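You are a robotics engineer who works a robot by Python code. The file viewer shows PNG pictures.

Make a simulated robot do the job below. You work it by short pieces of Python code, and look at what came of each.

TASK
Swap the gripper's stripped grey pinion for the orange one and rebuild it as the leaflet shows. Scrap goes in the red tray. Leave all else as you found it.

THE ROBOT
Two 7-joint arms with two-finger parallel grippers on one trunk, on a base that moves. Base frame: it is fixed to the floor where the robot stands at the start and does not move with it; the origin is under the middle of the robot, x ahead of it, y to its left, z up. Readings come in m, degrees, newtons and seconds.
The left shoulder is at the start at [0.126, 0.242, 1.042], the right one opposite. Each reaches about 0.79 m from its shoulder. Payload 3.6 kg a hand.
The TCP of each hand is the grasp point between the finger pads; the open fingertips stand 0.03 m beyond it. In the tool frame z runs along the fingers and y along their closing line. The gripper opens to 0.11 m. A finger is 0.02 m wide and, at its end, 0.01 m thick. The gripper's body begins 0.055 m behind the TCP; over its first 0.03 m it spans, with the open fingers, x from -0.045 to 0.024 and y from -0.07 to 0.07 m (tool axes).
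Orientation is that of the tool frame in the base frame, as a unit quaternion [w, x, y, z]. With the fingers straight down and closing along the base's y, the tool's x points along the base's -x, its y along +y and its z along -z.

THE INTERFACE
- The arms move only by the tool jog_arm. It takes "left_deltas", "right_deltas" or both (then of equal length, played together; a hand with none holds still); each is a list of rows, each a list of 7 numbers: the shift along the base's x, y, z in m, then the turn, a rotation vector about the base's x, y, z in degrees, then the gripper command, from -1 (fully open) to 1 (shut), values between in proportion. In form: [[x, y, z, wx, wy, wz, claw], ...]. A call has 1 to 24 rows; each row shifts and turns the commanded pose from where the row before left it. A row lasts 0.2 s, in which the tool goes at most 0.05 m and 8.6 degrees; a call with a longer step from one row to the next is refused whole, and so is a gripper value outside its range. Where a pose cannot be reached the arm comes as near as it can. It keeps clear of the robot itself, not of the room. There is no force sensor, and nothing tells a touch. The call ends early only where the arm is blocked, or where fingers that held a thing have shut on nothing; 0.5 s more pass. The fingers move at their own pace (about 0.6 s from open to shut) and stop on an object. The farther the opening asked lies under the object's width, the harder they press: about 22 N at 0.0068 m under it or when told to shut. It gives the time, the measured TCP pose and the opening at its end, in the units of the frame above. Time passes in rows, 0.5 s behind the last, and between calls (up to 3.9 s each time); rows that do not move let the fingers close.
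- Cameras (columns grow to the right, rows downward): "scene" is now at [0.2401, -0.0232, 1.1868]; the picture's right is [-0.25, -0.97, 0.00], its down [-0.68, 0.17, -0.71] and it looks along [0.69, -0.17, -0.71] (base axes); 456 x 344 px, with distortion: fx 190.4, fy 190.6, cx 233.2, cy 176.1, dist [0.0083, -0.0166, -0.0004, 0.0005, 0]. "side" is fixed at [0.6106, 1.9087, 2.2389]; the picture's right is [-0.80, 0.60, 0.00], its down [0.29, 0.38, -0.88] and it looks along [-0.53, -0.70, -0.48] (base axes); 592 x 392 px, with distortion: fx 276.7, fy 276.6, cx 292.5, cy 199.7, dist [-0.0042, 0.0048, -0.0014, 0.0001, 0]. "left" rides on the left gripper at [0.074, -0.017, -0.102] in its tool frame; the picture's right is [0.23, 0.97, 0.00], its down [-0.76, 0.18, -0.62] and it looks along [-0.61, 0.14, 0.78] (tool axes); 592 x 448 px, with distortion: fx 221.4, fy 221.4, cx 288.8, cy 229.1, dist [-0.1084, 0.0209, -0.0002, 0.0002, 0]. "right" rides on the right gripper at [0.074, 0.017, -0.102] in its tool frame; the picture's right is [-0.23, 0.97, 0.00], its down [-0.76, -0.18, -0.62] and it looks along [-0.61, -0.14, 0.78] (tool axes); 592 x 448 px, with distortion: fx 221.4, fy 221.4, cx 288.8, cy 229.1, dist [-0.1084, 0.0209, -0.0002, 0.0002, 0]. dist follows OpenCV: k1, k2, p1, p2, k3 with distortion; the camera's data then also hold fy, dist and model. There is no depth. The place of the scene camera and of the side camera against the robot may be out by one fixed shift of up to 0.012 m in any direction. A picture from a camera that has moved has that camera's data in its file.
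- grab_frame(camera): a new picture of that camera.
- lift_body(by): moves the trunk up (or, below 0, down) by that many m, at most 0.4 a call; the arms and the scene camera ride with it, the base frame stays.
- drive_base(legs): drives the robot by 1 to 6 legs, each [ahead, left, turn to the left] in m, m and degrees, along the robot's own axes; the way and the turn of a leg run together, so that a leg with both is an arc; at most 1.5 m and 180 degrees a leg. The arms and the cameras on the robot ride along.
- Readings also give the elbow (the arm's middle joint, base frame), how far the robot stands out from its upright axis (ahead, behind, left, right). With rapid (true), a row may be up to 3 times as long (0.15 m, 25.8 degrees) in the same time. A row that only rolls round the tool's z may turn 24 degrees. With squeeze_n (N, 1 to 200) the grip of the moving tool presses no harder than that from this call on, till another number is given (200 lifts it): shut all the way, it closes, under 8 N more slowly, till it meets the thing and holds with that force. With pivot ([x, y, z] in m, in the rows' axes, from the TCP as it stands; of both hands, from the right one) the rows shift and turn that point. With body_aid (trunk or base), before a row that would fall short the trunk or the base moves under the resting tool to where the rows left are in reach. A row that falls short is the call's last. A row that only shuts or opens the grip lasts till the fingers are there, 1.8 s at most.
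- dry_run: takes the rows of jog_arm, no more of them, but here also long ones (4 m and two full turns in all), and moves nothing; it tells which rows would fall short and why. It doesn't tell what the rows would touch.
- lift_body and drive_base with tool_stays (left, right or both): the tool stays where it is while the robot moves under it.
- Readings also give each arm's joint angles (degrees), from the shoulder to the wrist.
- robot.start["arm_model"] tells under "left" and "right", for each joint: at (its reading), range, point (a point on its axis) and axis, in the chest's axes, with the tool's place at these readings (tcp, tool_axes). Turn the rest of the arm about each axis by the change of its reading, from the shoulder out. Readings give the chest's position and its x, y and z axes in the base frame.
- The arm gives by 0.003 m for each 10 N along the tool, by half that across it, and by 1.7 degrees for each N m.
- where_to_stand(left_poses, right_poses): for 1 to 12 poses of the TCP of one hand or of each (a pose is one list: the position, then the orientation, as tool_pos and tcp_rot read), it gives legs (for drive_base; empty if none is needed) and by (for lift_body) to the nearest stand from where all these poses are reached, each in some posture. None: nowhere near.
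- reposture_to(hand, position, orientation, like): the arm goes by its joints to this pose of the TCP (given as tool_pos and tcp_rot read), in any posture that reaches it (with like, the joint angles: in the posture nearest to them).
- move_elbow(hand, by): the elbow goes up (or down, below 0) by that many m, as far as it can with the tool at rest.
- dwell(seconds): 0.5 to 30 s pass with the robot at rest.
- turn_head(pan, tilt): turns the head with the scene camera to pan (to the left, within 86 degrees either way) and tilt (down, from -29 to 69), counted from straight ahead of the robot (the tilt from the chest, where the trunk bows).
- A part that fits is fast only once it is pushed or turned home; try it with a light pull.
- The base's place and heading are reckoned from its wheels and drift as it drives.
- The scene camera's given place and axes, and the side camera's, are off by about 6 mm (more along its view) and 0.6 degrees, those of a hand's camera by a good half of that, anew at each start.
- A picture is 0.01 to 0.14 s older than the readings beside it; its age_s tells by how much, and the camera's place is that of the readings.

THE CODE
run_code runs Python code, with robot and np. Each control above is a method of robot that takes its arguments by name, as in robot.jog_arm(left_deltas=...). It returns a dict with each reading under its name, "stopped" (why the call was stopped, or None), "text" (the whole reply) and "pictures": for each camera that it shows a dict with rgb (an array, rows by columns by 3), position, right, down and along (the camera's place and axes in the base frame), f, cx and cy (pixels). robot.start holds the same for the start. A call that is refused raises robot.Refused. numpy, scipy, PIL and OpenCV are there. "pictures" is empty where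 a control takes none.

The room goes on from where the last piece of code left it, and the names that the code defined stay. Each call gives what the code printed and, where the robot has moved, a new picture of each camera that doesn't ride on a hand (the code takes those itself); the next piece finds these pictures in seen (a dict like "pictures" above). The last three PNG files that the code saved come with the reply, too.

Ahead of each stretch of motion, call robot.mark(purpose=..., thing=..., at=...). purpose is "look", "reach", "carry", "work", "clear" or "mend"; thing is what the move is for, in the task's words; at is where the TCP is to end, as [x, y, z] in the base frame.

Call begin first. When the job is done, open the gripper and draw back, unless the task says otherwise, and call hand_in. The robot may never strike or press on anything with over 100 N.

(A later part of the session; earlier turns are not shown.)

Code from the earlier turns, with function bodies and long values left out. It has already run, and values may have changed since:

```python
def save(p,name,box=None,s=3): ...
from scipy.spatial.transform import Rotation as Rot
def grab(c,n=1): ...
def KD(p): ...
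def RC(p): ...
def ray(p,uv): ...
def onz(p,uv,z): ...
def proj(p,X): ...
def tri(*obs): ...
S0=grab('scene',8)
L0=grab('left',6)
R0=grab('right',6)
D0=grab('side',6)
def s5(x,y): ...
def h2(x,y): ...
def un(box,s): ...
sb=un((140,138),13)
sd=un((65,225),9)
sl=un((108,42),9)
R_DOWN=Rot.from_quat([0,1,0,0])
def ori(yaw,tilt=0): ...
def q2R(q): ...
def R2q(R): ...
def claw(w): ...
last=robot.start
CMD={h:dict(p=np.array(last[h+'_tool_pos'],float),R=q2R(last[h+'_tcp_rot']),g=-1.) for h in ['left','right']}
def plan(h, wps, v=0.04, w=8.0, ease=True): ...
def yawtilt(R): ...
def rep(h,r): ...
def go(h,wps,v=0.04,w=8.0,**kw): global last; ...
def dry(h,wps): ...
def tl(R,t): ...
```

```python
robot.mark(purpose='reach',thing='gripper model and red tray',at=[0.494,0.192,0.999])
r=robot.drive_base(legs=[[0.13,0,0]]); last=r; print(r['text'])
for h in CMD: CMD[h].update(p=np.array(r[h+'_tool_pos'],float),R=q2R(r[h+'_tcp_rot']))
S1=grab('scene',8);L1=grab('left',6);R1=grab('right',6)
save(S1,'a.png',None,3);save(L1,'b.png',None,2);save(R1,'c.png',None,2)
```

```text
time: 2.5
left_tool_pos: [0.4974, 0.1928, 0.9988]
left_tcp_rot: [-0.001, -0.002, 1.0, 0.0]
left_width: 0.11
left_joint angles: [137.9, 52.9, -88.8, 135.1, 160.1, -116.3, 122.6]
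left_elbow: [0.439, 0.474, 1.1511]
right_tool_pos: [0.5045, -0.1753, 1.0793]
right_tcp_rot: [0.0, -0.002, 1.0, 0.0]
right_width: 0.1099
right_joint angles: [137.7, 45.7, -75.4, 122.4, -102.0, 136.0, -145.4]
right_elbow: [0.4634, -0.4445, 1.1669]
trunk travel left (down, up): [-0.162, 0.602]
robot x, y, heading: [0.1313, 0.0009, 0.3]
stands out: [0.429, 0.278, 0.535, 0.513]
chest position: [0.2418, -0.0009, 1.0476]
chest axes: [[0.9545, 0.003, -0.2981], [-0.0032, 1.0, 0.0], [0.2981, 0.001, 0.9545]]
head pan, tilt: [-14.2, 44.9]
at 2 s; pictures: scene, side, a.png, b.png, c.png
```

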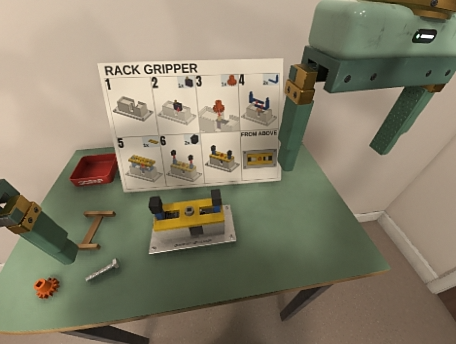

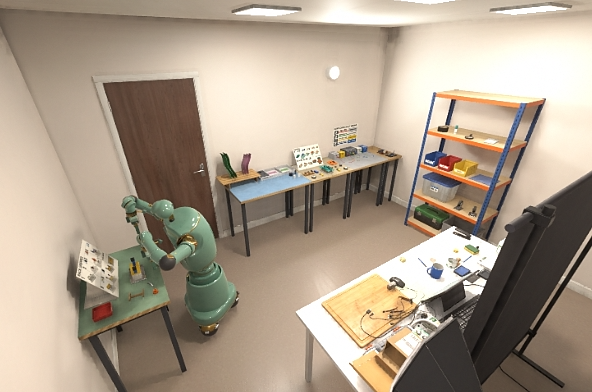

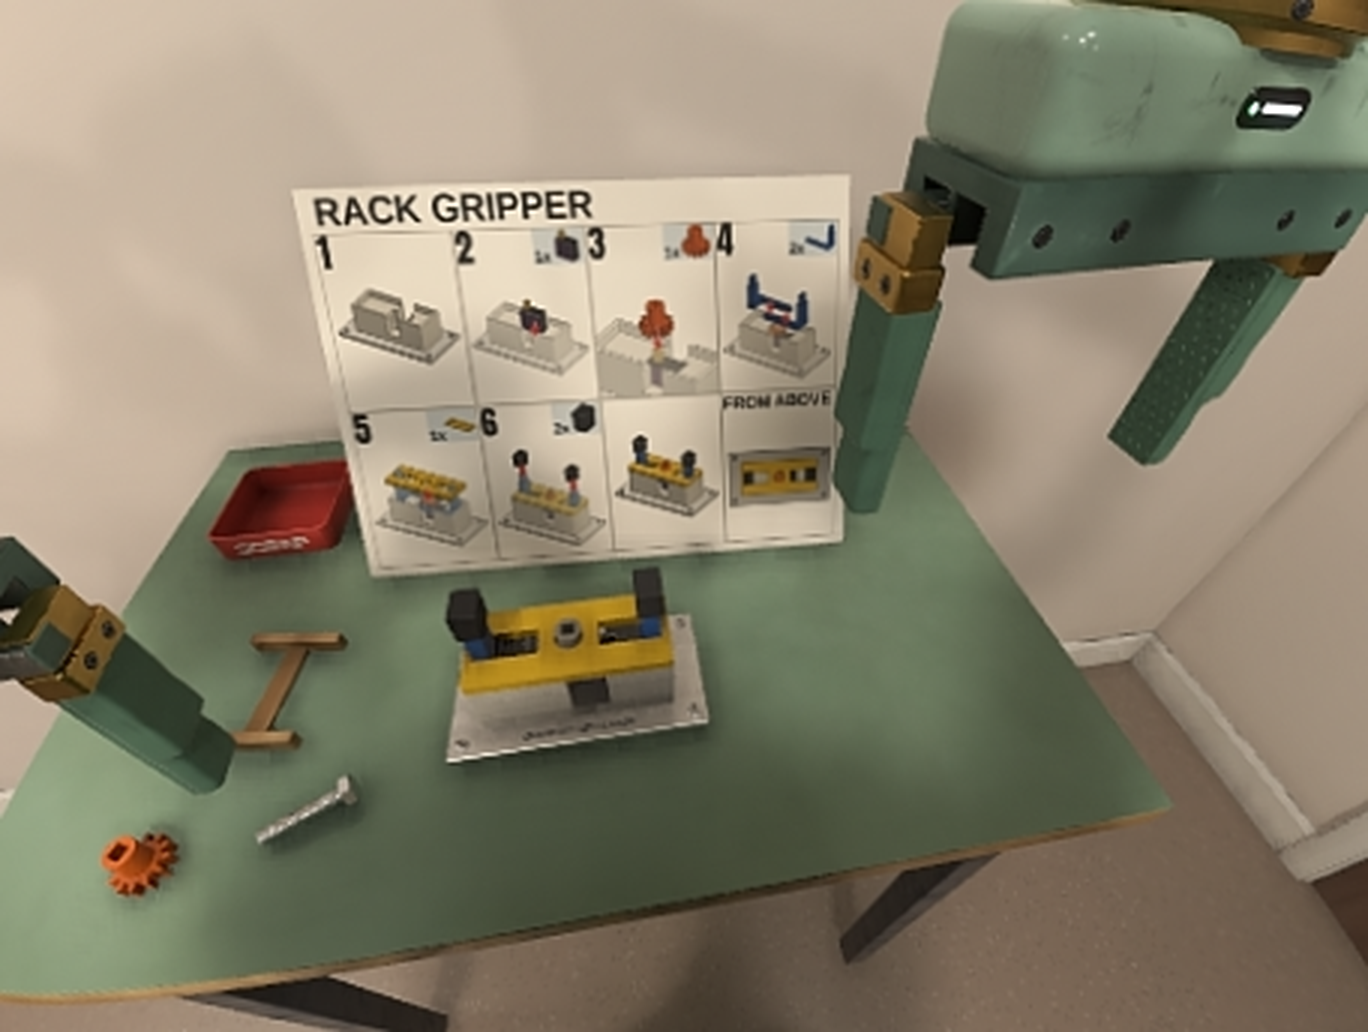

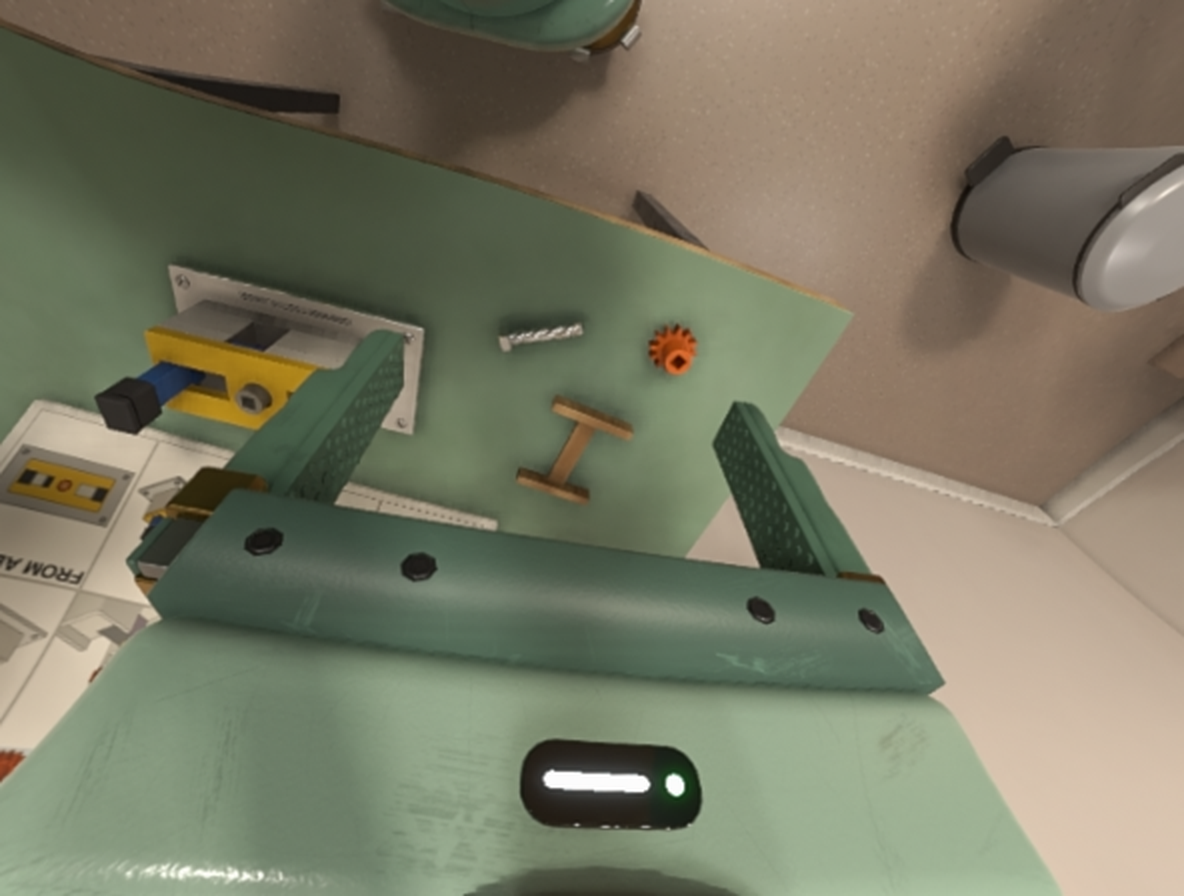

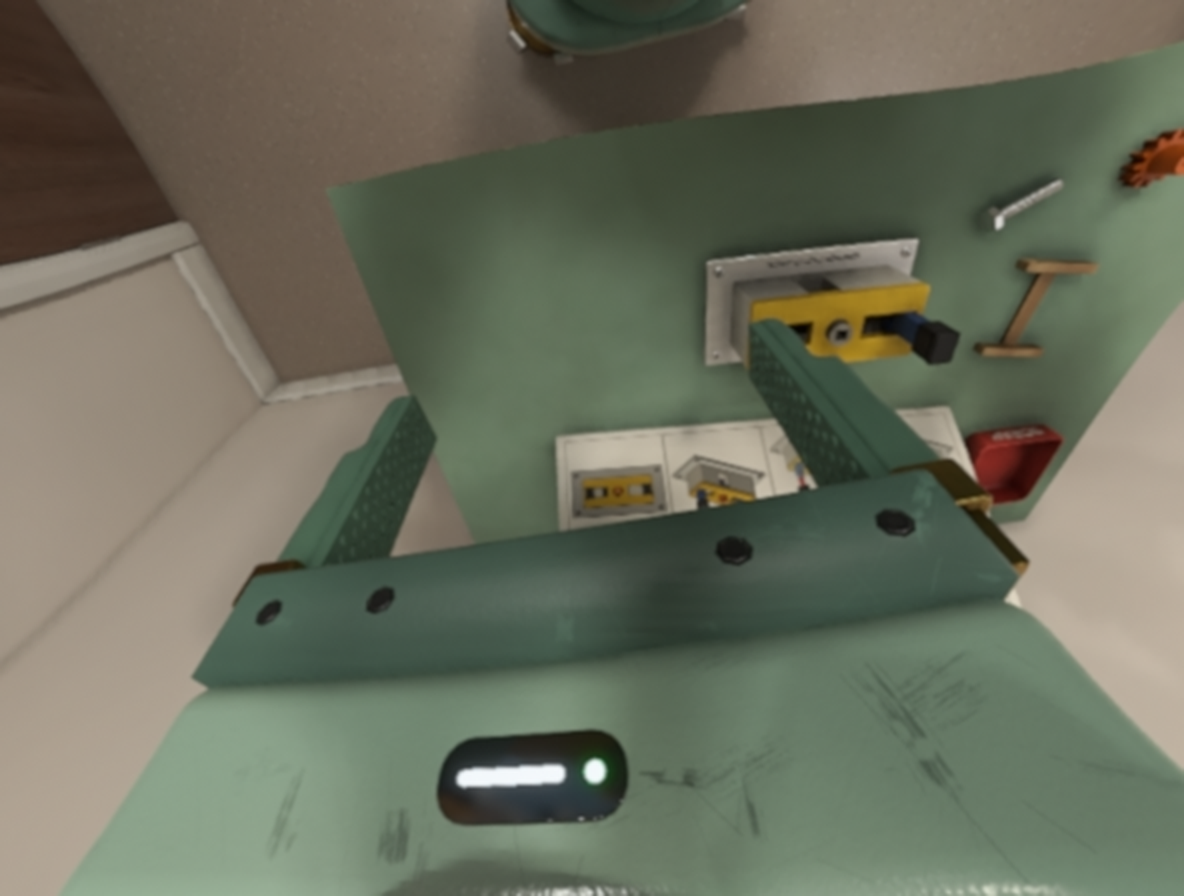

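```python
save(S1,'a.png',(105,68,285,190),8)
save(L1,'b.png',(0,120,220,275),6.5)
save(S1,'c.png',(142,184,242,260),14)
```

```text
at 2 s; pictures: a.png, b.png, c.png
```

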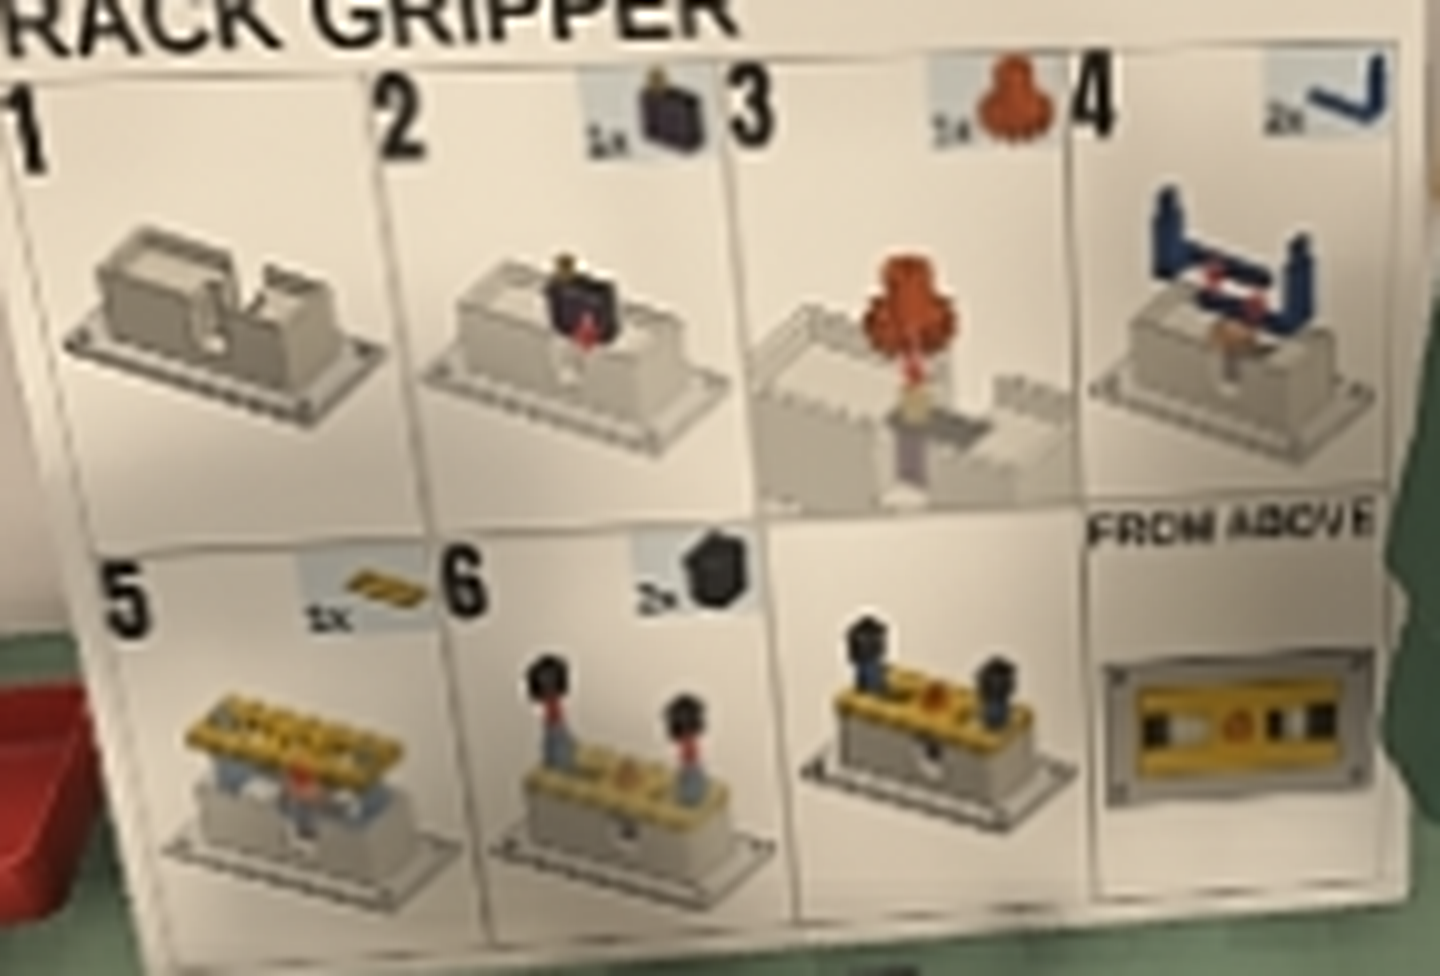

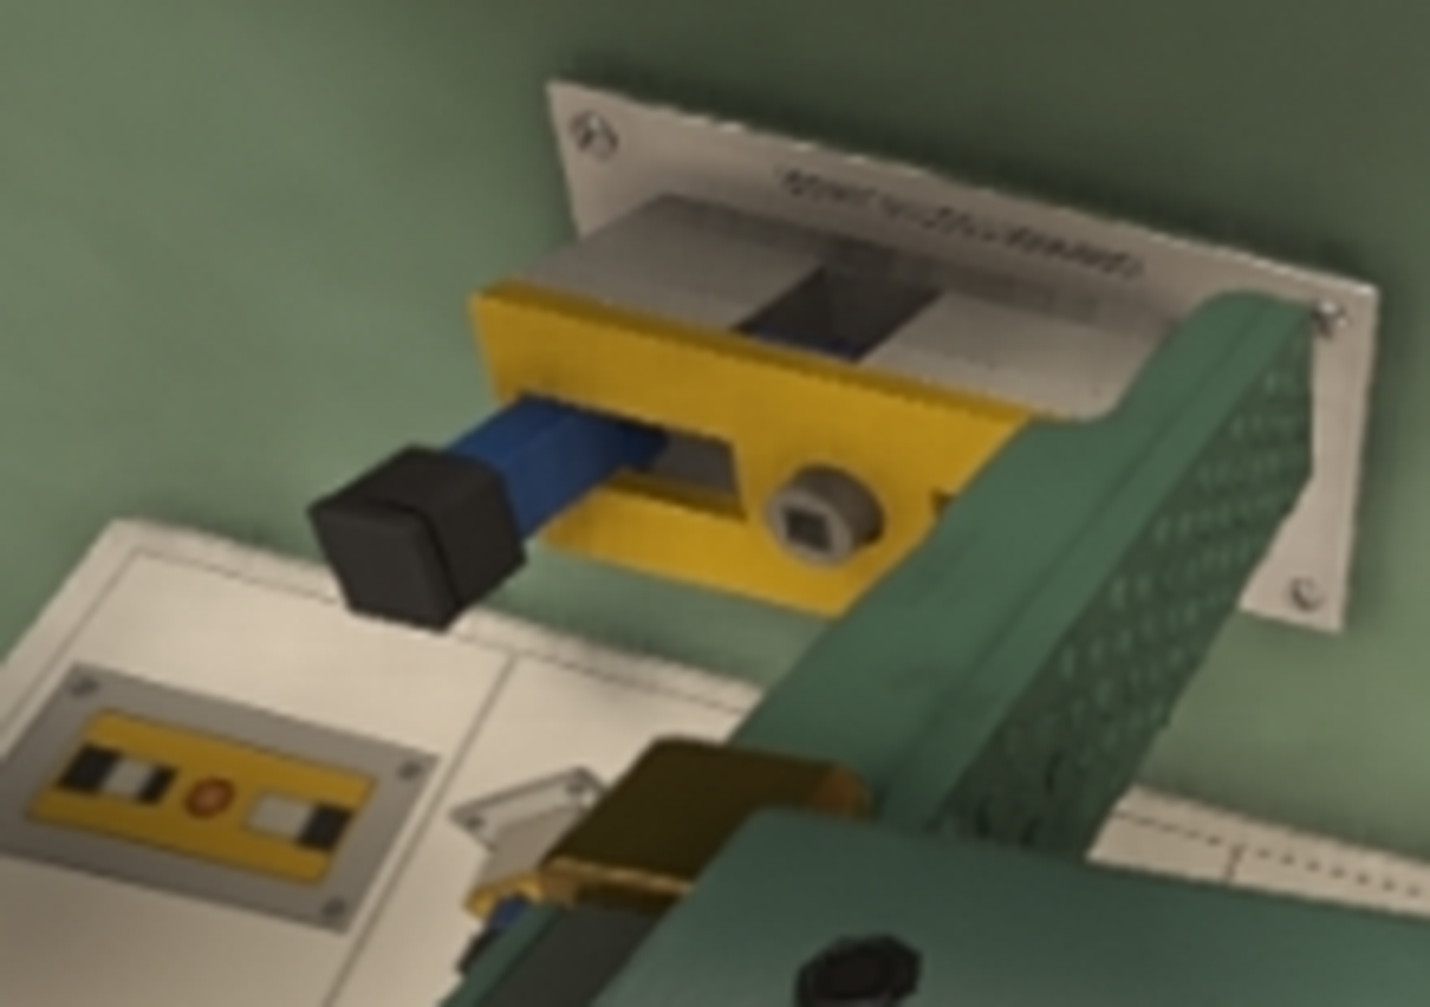

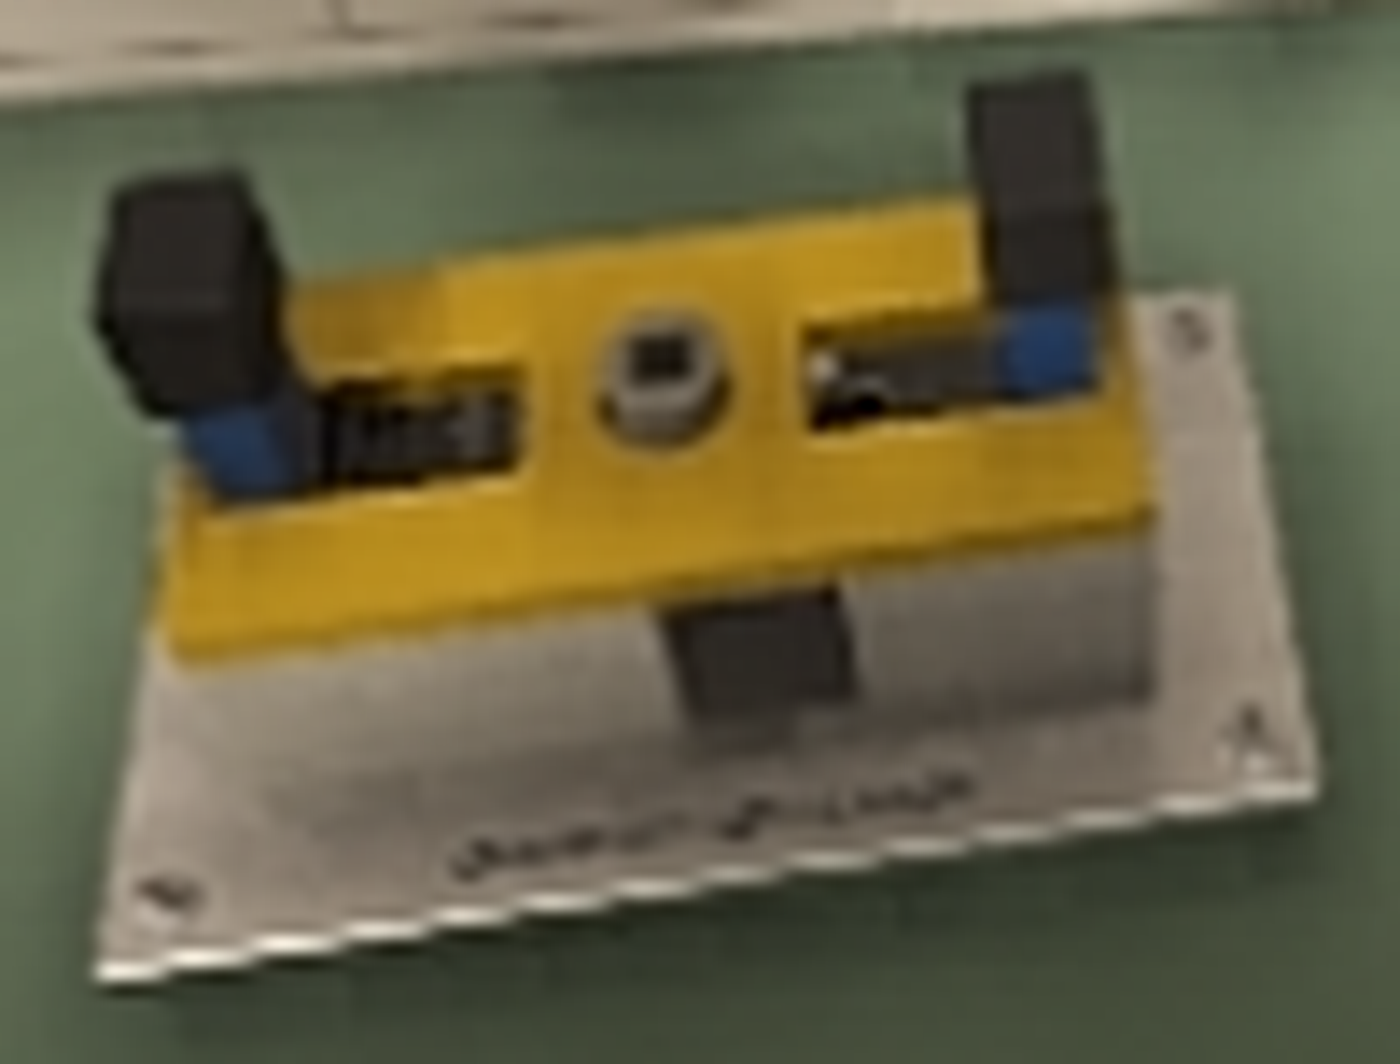

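```python
lb=un((0,120),6.5); sc=un((142,184),14)
save(R1,'a.png',(345,112,485,192),10)
for n,l,s,rr in [('plFR',(548,82),(1320,785),(706,262)),('plFL',(1378,288),(93,972),(918,240)),('covFR',(470,297),(1158,503),(751,303)),('hub',(806,525),(660,358),(841,333)),('padR FR',(308,512),(1103,195),None),('padR FL',(428,508),(985,205),None),('padR BL',(445,632),(963,82),None),('padR BR',(350,608),(1087,70),None)]:
    o=[(L1,lb(*l)),(S1,sc(*s))]+([(R1,h2(*rr))] if rr else [])
    print(n,tri(*o), tri(o[0],o[2]) if rr else '')
for z in (.81,.815):
    a=onz(L1,lb(548,82),z);b=onz(L1,lb(1378,288),z);c=onz(L1,lb(1340,632),z)
    print(a,b,c,np.linalg.norm(a-b),np.linalg.norm(b-c),np.degrees(np.arctan2(-(b-a)[0],(b-a)[1])),np.degrees(np.arctan2((c-b)[1],(c-b)[0])))
print(L1['position'],last['left_tool_pos'],q2R(last['left_tcp_rot']).inv().apply(L1['position']-np.array(last['left_tool_pos'])))
print(q2R(robot.start['left_tcp_rot']).inv().apply(L0['position']-np.array(robot.start['left_tool_pos'])))
```

```text
plFR (array([ 0.5488, -0.0764,  0.8118]), [0.0008, 0.0063, 0.0068]) (array([ 0.547 , -0.079 ,  0.8091]), [0.0034, 0.0034])
plFL (array([0.5619, 0.0991, 0.8126]), [0.0013, 0.0069, 0.0057]) (array([0.5601, 0.0981, 0.8086]), [0.0021, 0.0021])
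covFR (array([ 0.5686, -0.0573,  0.8659]), [0.0016, 0.0055, 0.0069]) (array([ 0.5672, -0.0595,  0.8637]), [0.004, 0.004])
hub (array([0.6   , 0.0071, 0.877 ]), [0.0002, 0.006, 0.0061]) (array([0.5985, 0.0058, 0.8743]), [0.0031, 0.0031])
padR FR (array([ 0.5864, -0.0519,  0.9175]), [0.0013, 0.0013]) 
padR FL (array([ 0.5891, -0.0372,  0.9122]), [0.0042, 0.0042]) 
padR BL (array([ 0.6092, -0.0376,  0.9171]), [0.002, 0.002]) 
padR BR (array([ 0.6074, -0.0541,  0.9172]), [0.0019, 0.0019]) 
[ 0.5503 -0.0787  0.81  ] [0.5617 0.0985 0.81  ] [0.6556 0.0913 0.81  ] 0.17762101106179876 0.09419943244333599 -3.671928735668255 -4.375132953978766
[ 0.5482 -0.0744  0.815 ] [0.5593 0.0998 0.815 ] [0.6516 0.0928 0.815 ] 0.17456279806142352 0.09257754138887087 -3.671928735668271 -4.375132953978775
[0.4242 0.1758 1.1004] [0.4974, 0.1928, 0.9988] [ 0.0735 -0.0167 -0.1015]
[ 0.0737 -0.0191 -0.1016]
at 2 s; pictures: a.png
```

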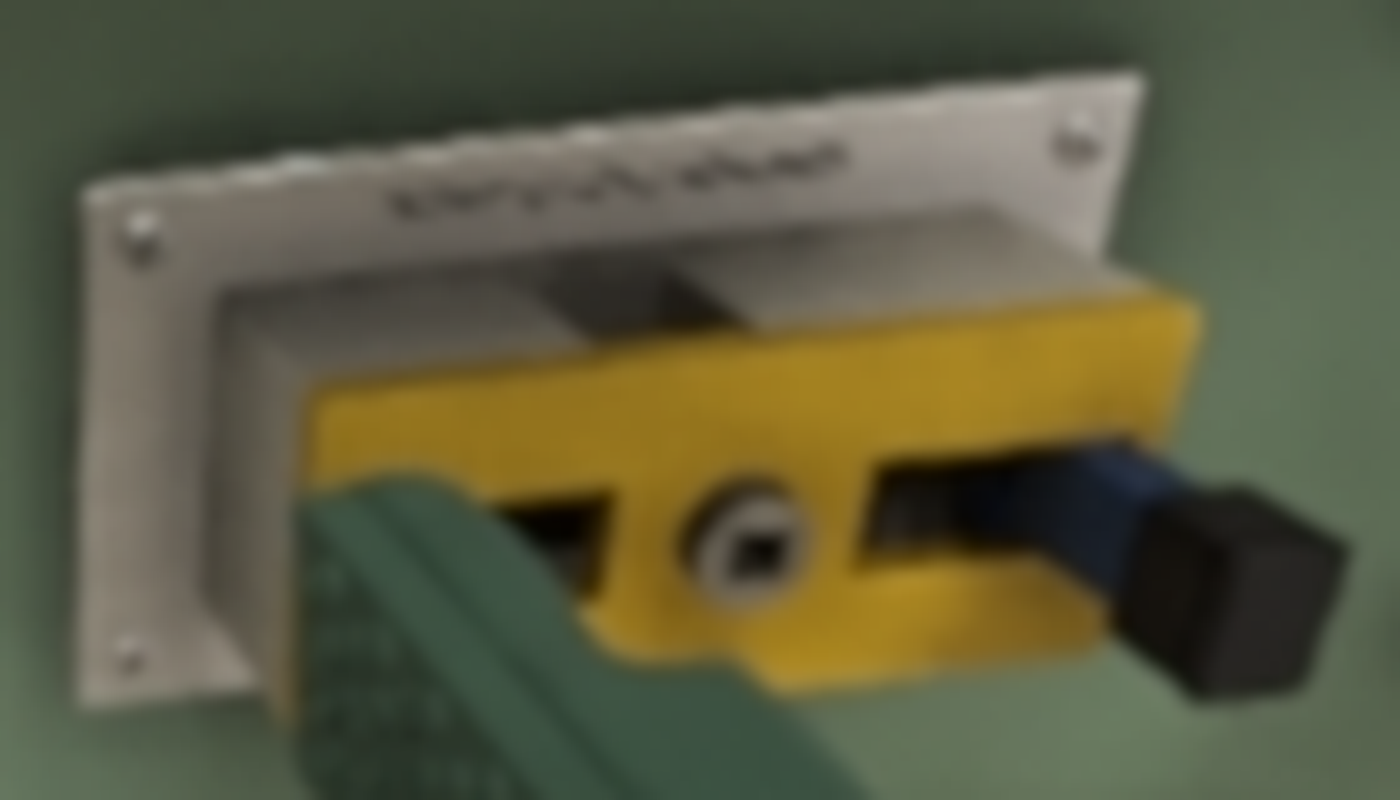

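```python
VIEWS={}
def snap(name,n=6,h='left'):
    p=grab(h,n); p['cmd']=(CMD[h]['p'].copy(),CMD[h]['R']); p['meas']=(np.array(last[h+'_tool_pos']),q2R(last[h+'_tcp_rot'])); p['w']=last[h+'_width']; p['q']=last[h+'_joint angles']; p['chest']=(last['chest position'],last['chest axes']); VIEWS[name]=p; return p
L1=snap('L1')
robot.mark(purpose='reach',thing='left finger pad',at=[0.605,0.059,0.928])
go('left',[((.565,.11,.995),ori(-40),.075)],v=0.03)
L2=snap('L2')
go('left',[((.605,.059,.966),ori(-94),.046)],v=0.03)
L3=snap('L3'); S3=grab('scene',4)
save(L2,'a.png',None,2.4);save(L3,'b.png',None,2.4)
print(last['text'])
```

```text
t 4.2 stop None pos [0.5647, 0.1107, 0.9961] err mm [-0.3  0.7  1.1] yaw,ry,rx [-39.99   0.25  -0.03] w 0.075 q [125.1, 33.5, -81.7, 117.3, 154.4, -122.6, 88.9]
t 6.4 stop None pos [0.6041, 0.0612, 0.9667] err mm [-0.9  2.2  0.7] yaw,ry,rx [-93.97  -0.08  -0.08] w 0.0459 q [111.0, 21.9, -73.2, 106.6, 149.1, -134.9, 42.6]
time: 6.4
left_tool_pos: [0.6041, 0.0612, 0.9667]
left_tcp_rot: [0.001, 0.731, 0.682, 0.0]
left_width: 0.0459
left_joint angles: [111.0, 21.9, -73.2, 106.6, 149.1, -134.9, 42.6]
left_elbow: [0.5559, 0.3341, 1.0717]
right_tool_pos: [0.5049, -0.1754, 1.0789]
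right_tcp_rot: [0.0, -0.002, 1.0, 0.0]
right_width: 0.1099
right_joint angles: [137.5, 45.7, -75.4, 122.5, -102.1, 135.9, -145.4]
right_elbow: [0.4634, -0.4445, 1.1669]
left joints allow a turn about the tool's z of: [230.0, -190.0]
trunk travel left (down, up): [-0.162, 0.602]
robot x, y, heading: [0.1311, 0.0009, 0.3]
stands out: [0.53, 0.278, 0.396, 0.514]
chest position: [0.24, 0.001, 1.0496]
chest axes: [[0.9547, 0.003, -0.2976], [-0.0032, 1.0, 0.0001], [0.2976, 0.0009, 0.9547]]
head pan, tilt: [-14.2, 44.9]
at 6 s; pictures: scene, side, a.png, b.png
```

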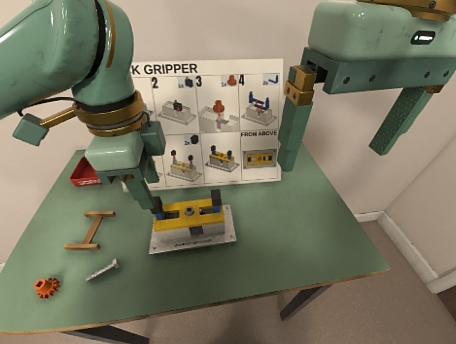

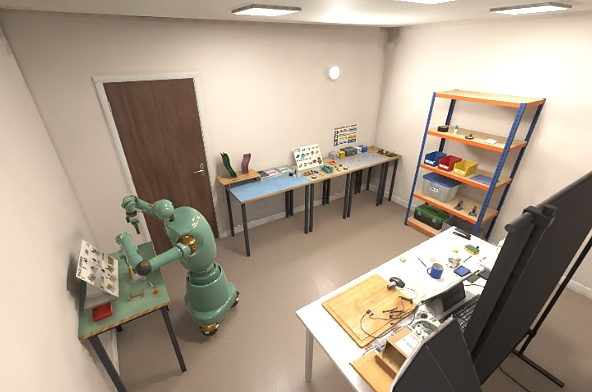

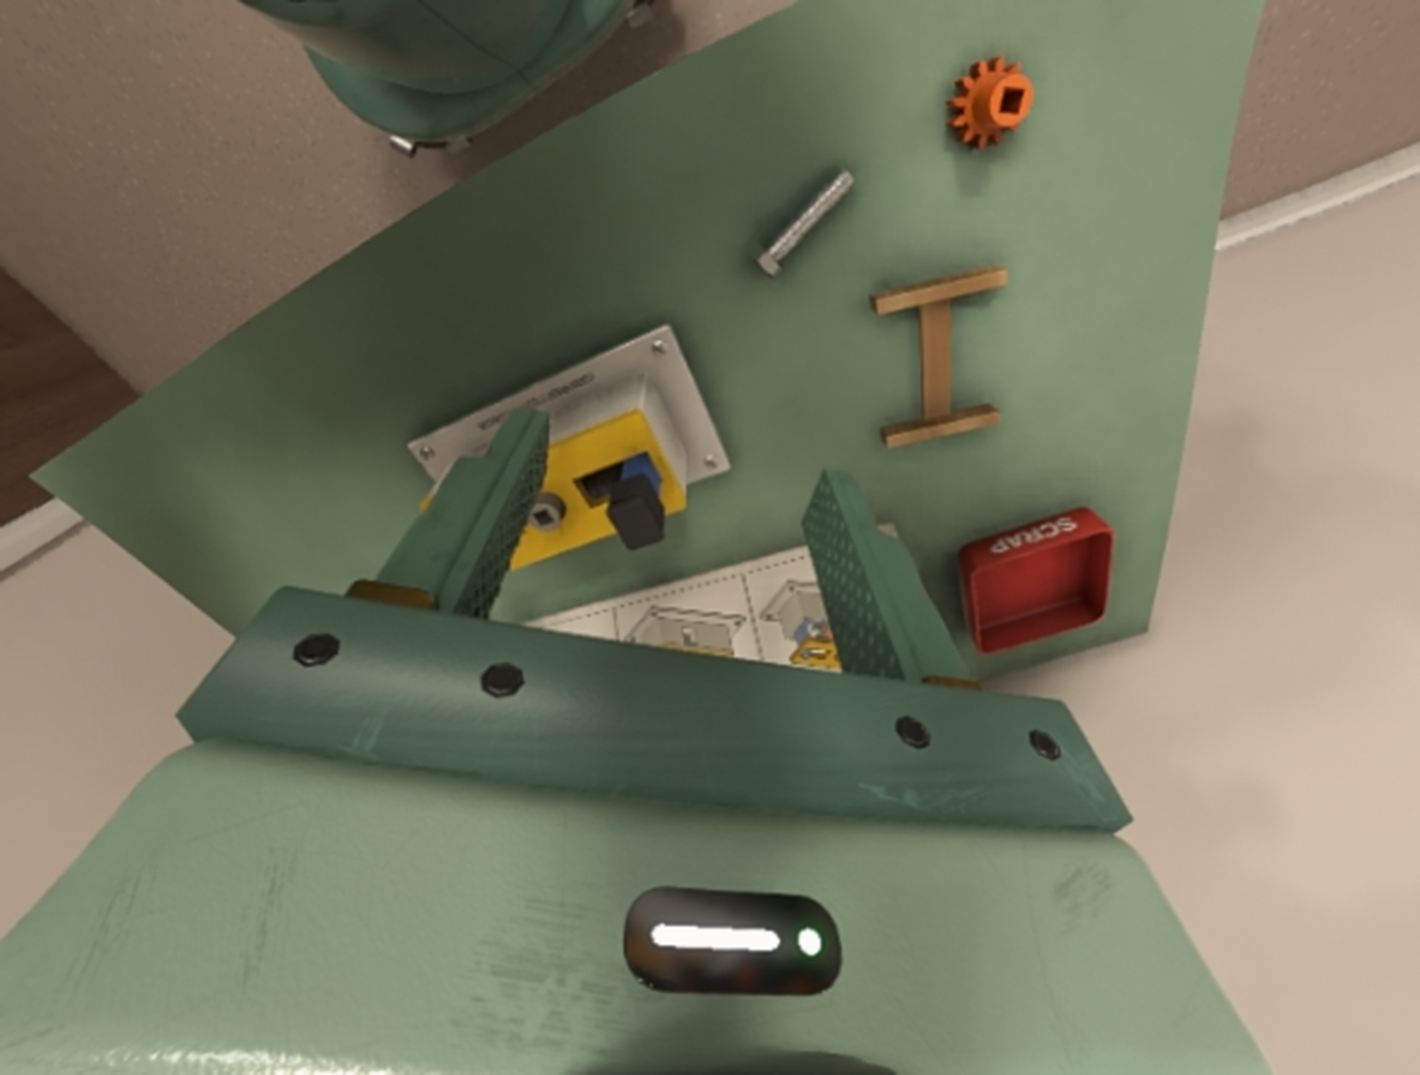

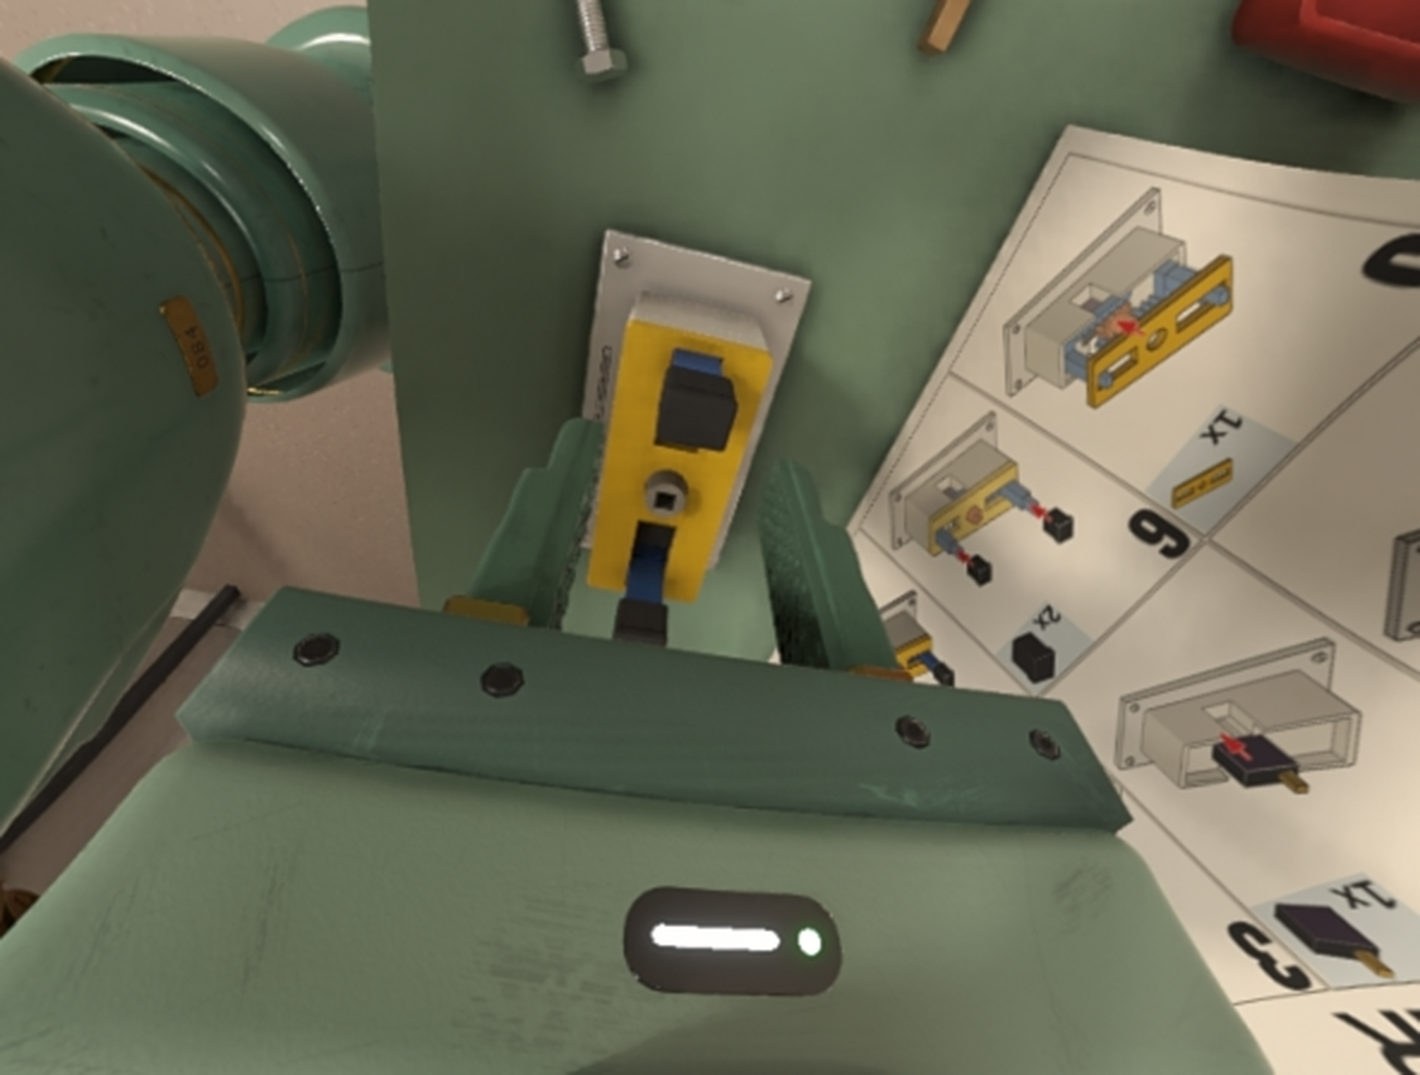

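```python
save(L3,'a.png',(225,88,350,200),10)
save(L3,'b.png',(205,165,365,285),9)
save(L2,'c.png',(160,125,360,260),7)
for k,p in VIEWS.items():
    print(k,p['cmd'][1].inv().apply(p['position']-p['cmd'][0]),p['meas'][1].inv().apply(p['position']-p['meas'][0]))
    print(RC(p)@p['meas'][1].as_matrix())
```

```text
L1 [ 0.0735 -0.0167 -0.1015] [ 0.0735 -0.0167 -0.1015]
[[ 0.2262  0.9741  0.0004]
 [-0.7606  0.1768 -0.6247]
 [-0.6086  0.141   0.7808]]
L2 [ 0.0748 -0.0171 -0.1032] [ 0.0745 -0.0177 -0.1018]
[[ 0.2258  0.9742  0.0007]
 [-0.7604  0.1767 -0.625 ]
 [-0.6089  0.1406  0.7806]]
L3 [ 0.0769 -0.0173 -0.1026] [ 0.0746 -0.0161 -0.102 ]
[[ 0.225   0.9744  0.0021]
 [-0.7618  0.1773 -0.6231]
 [-0.6075  0.1386  0.7821]]
at 6 s; pictures: a.png, b.png, c.png
```

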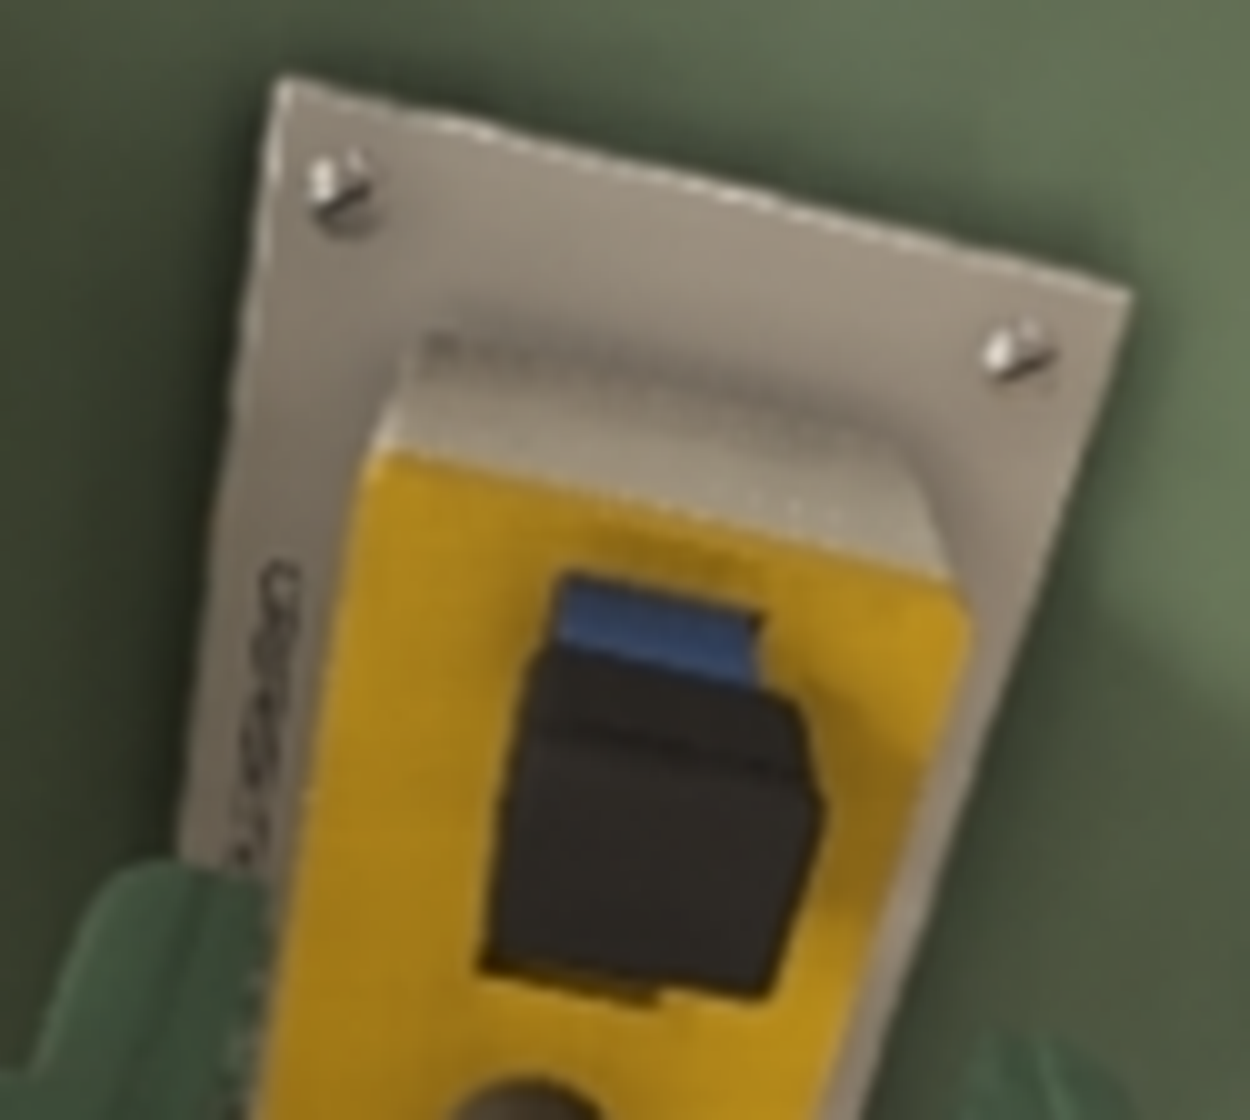

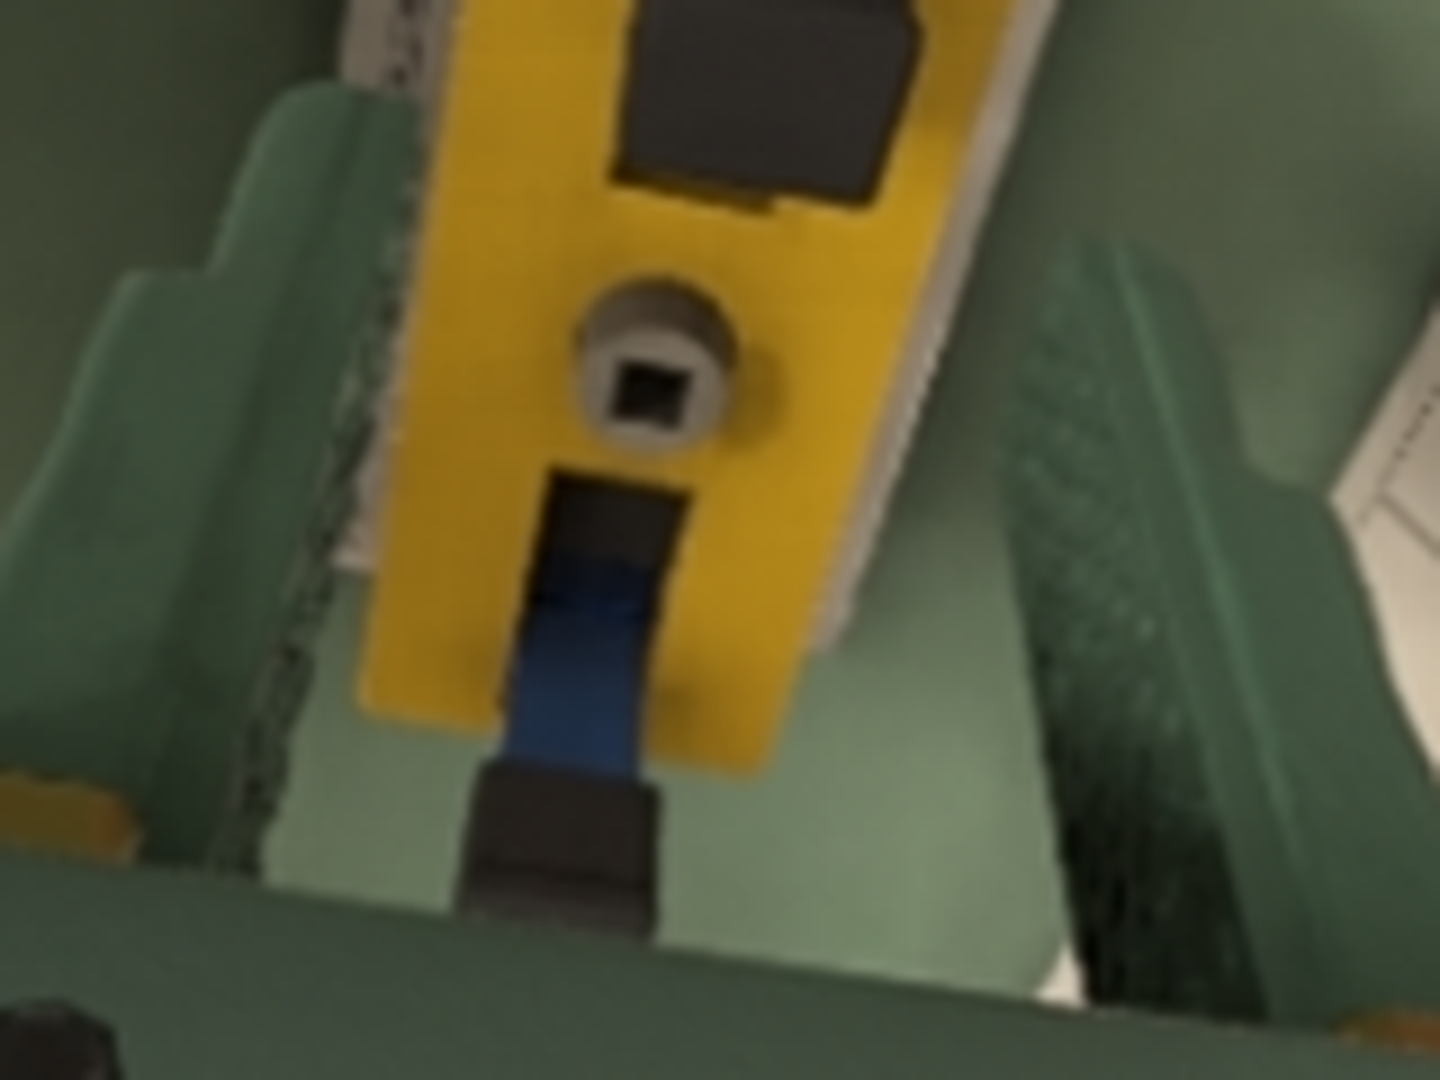

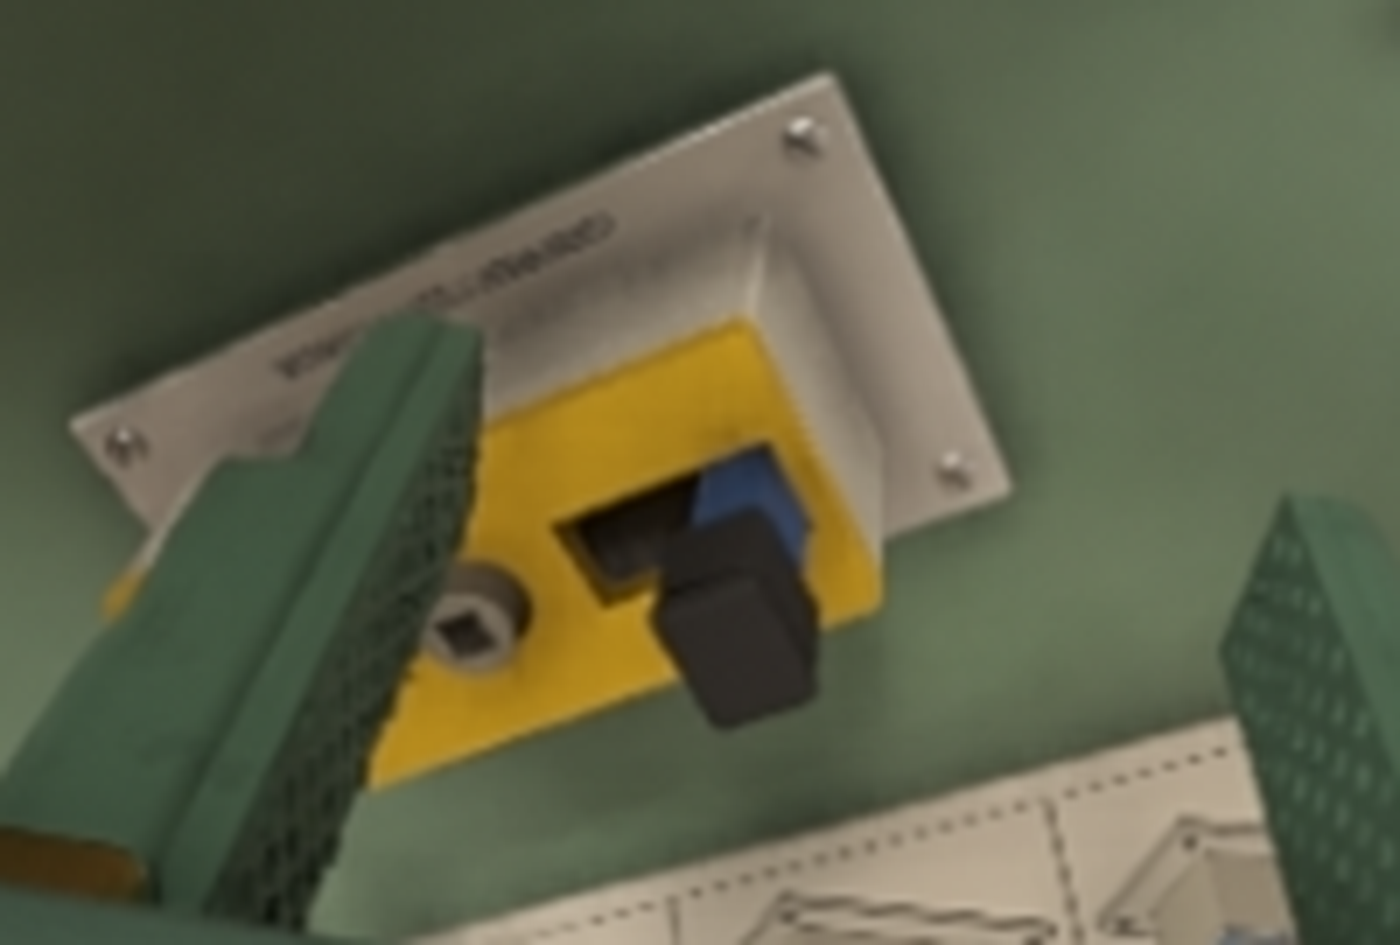

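```python
save(L2,'a.png',(345,15,445,195),7)
save(L1,'b.png',(240,150,400,265),8)
save(L0,'c.png',(130,155,430,295),5)
```

```text
at 6 s; pictures: a.png, b.png, c.png
```

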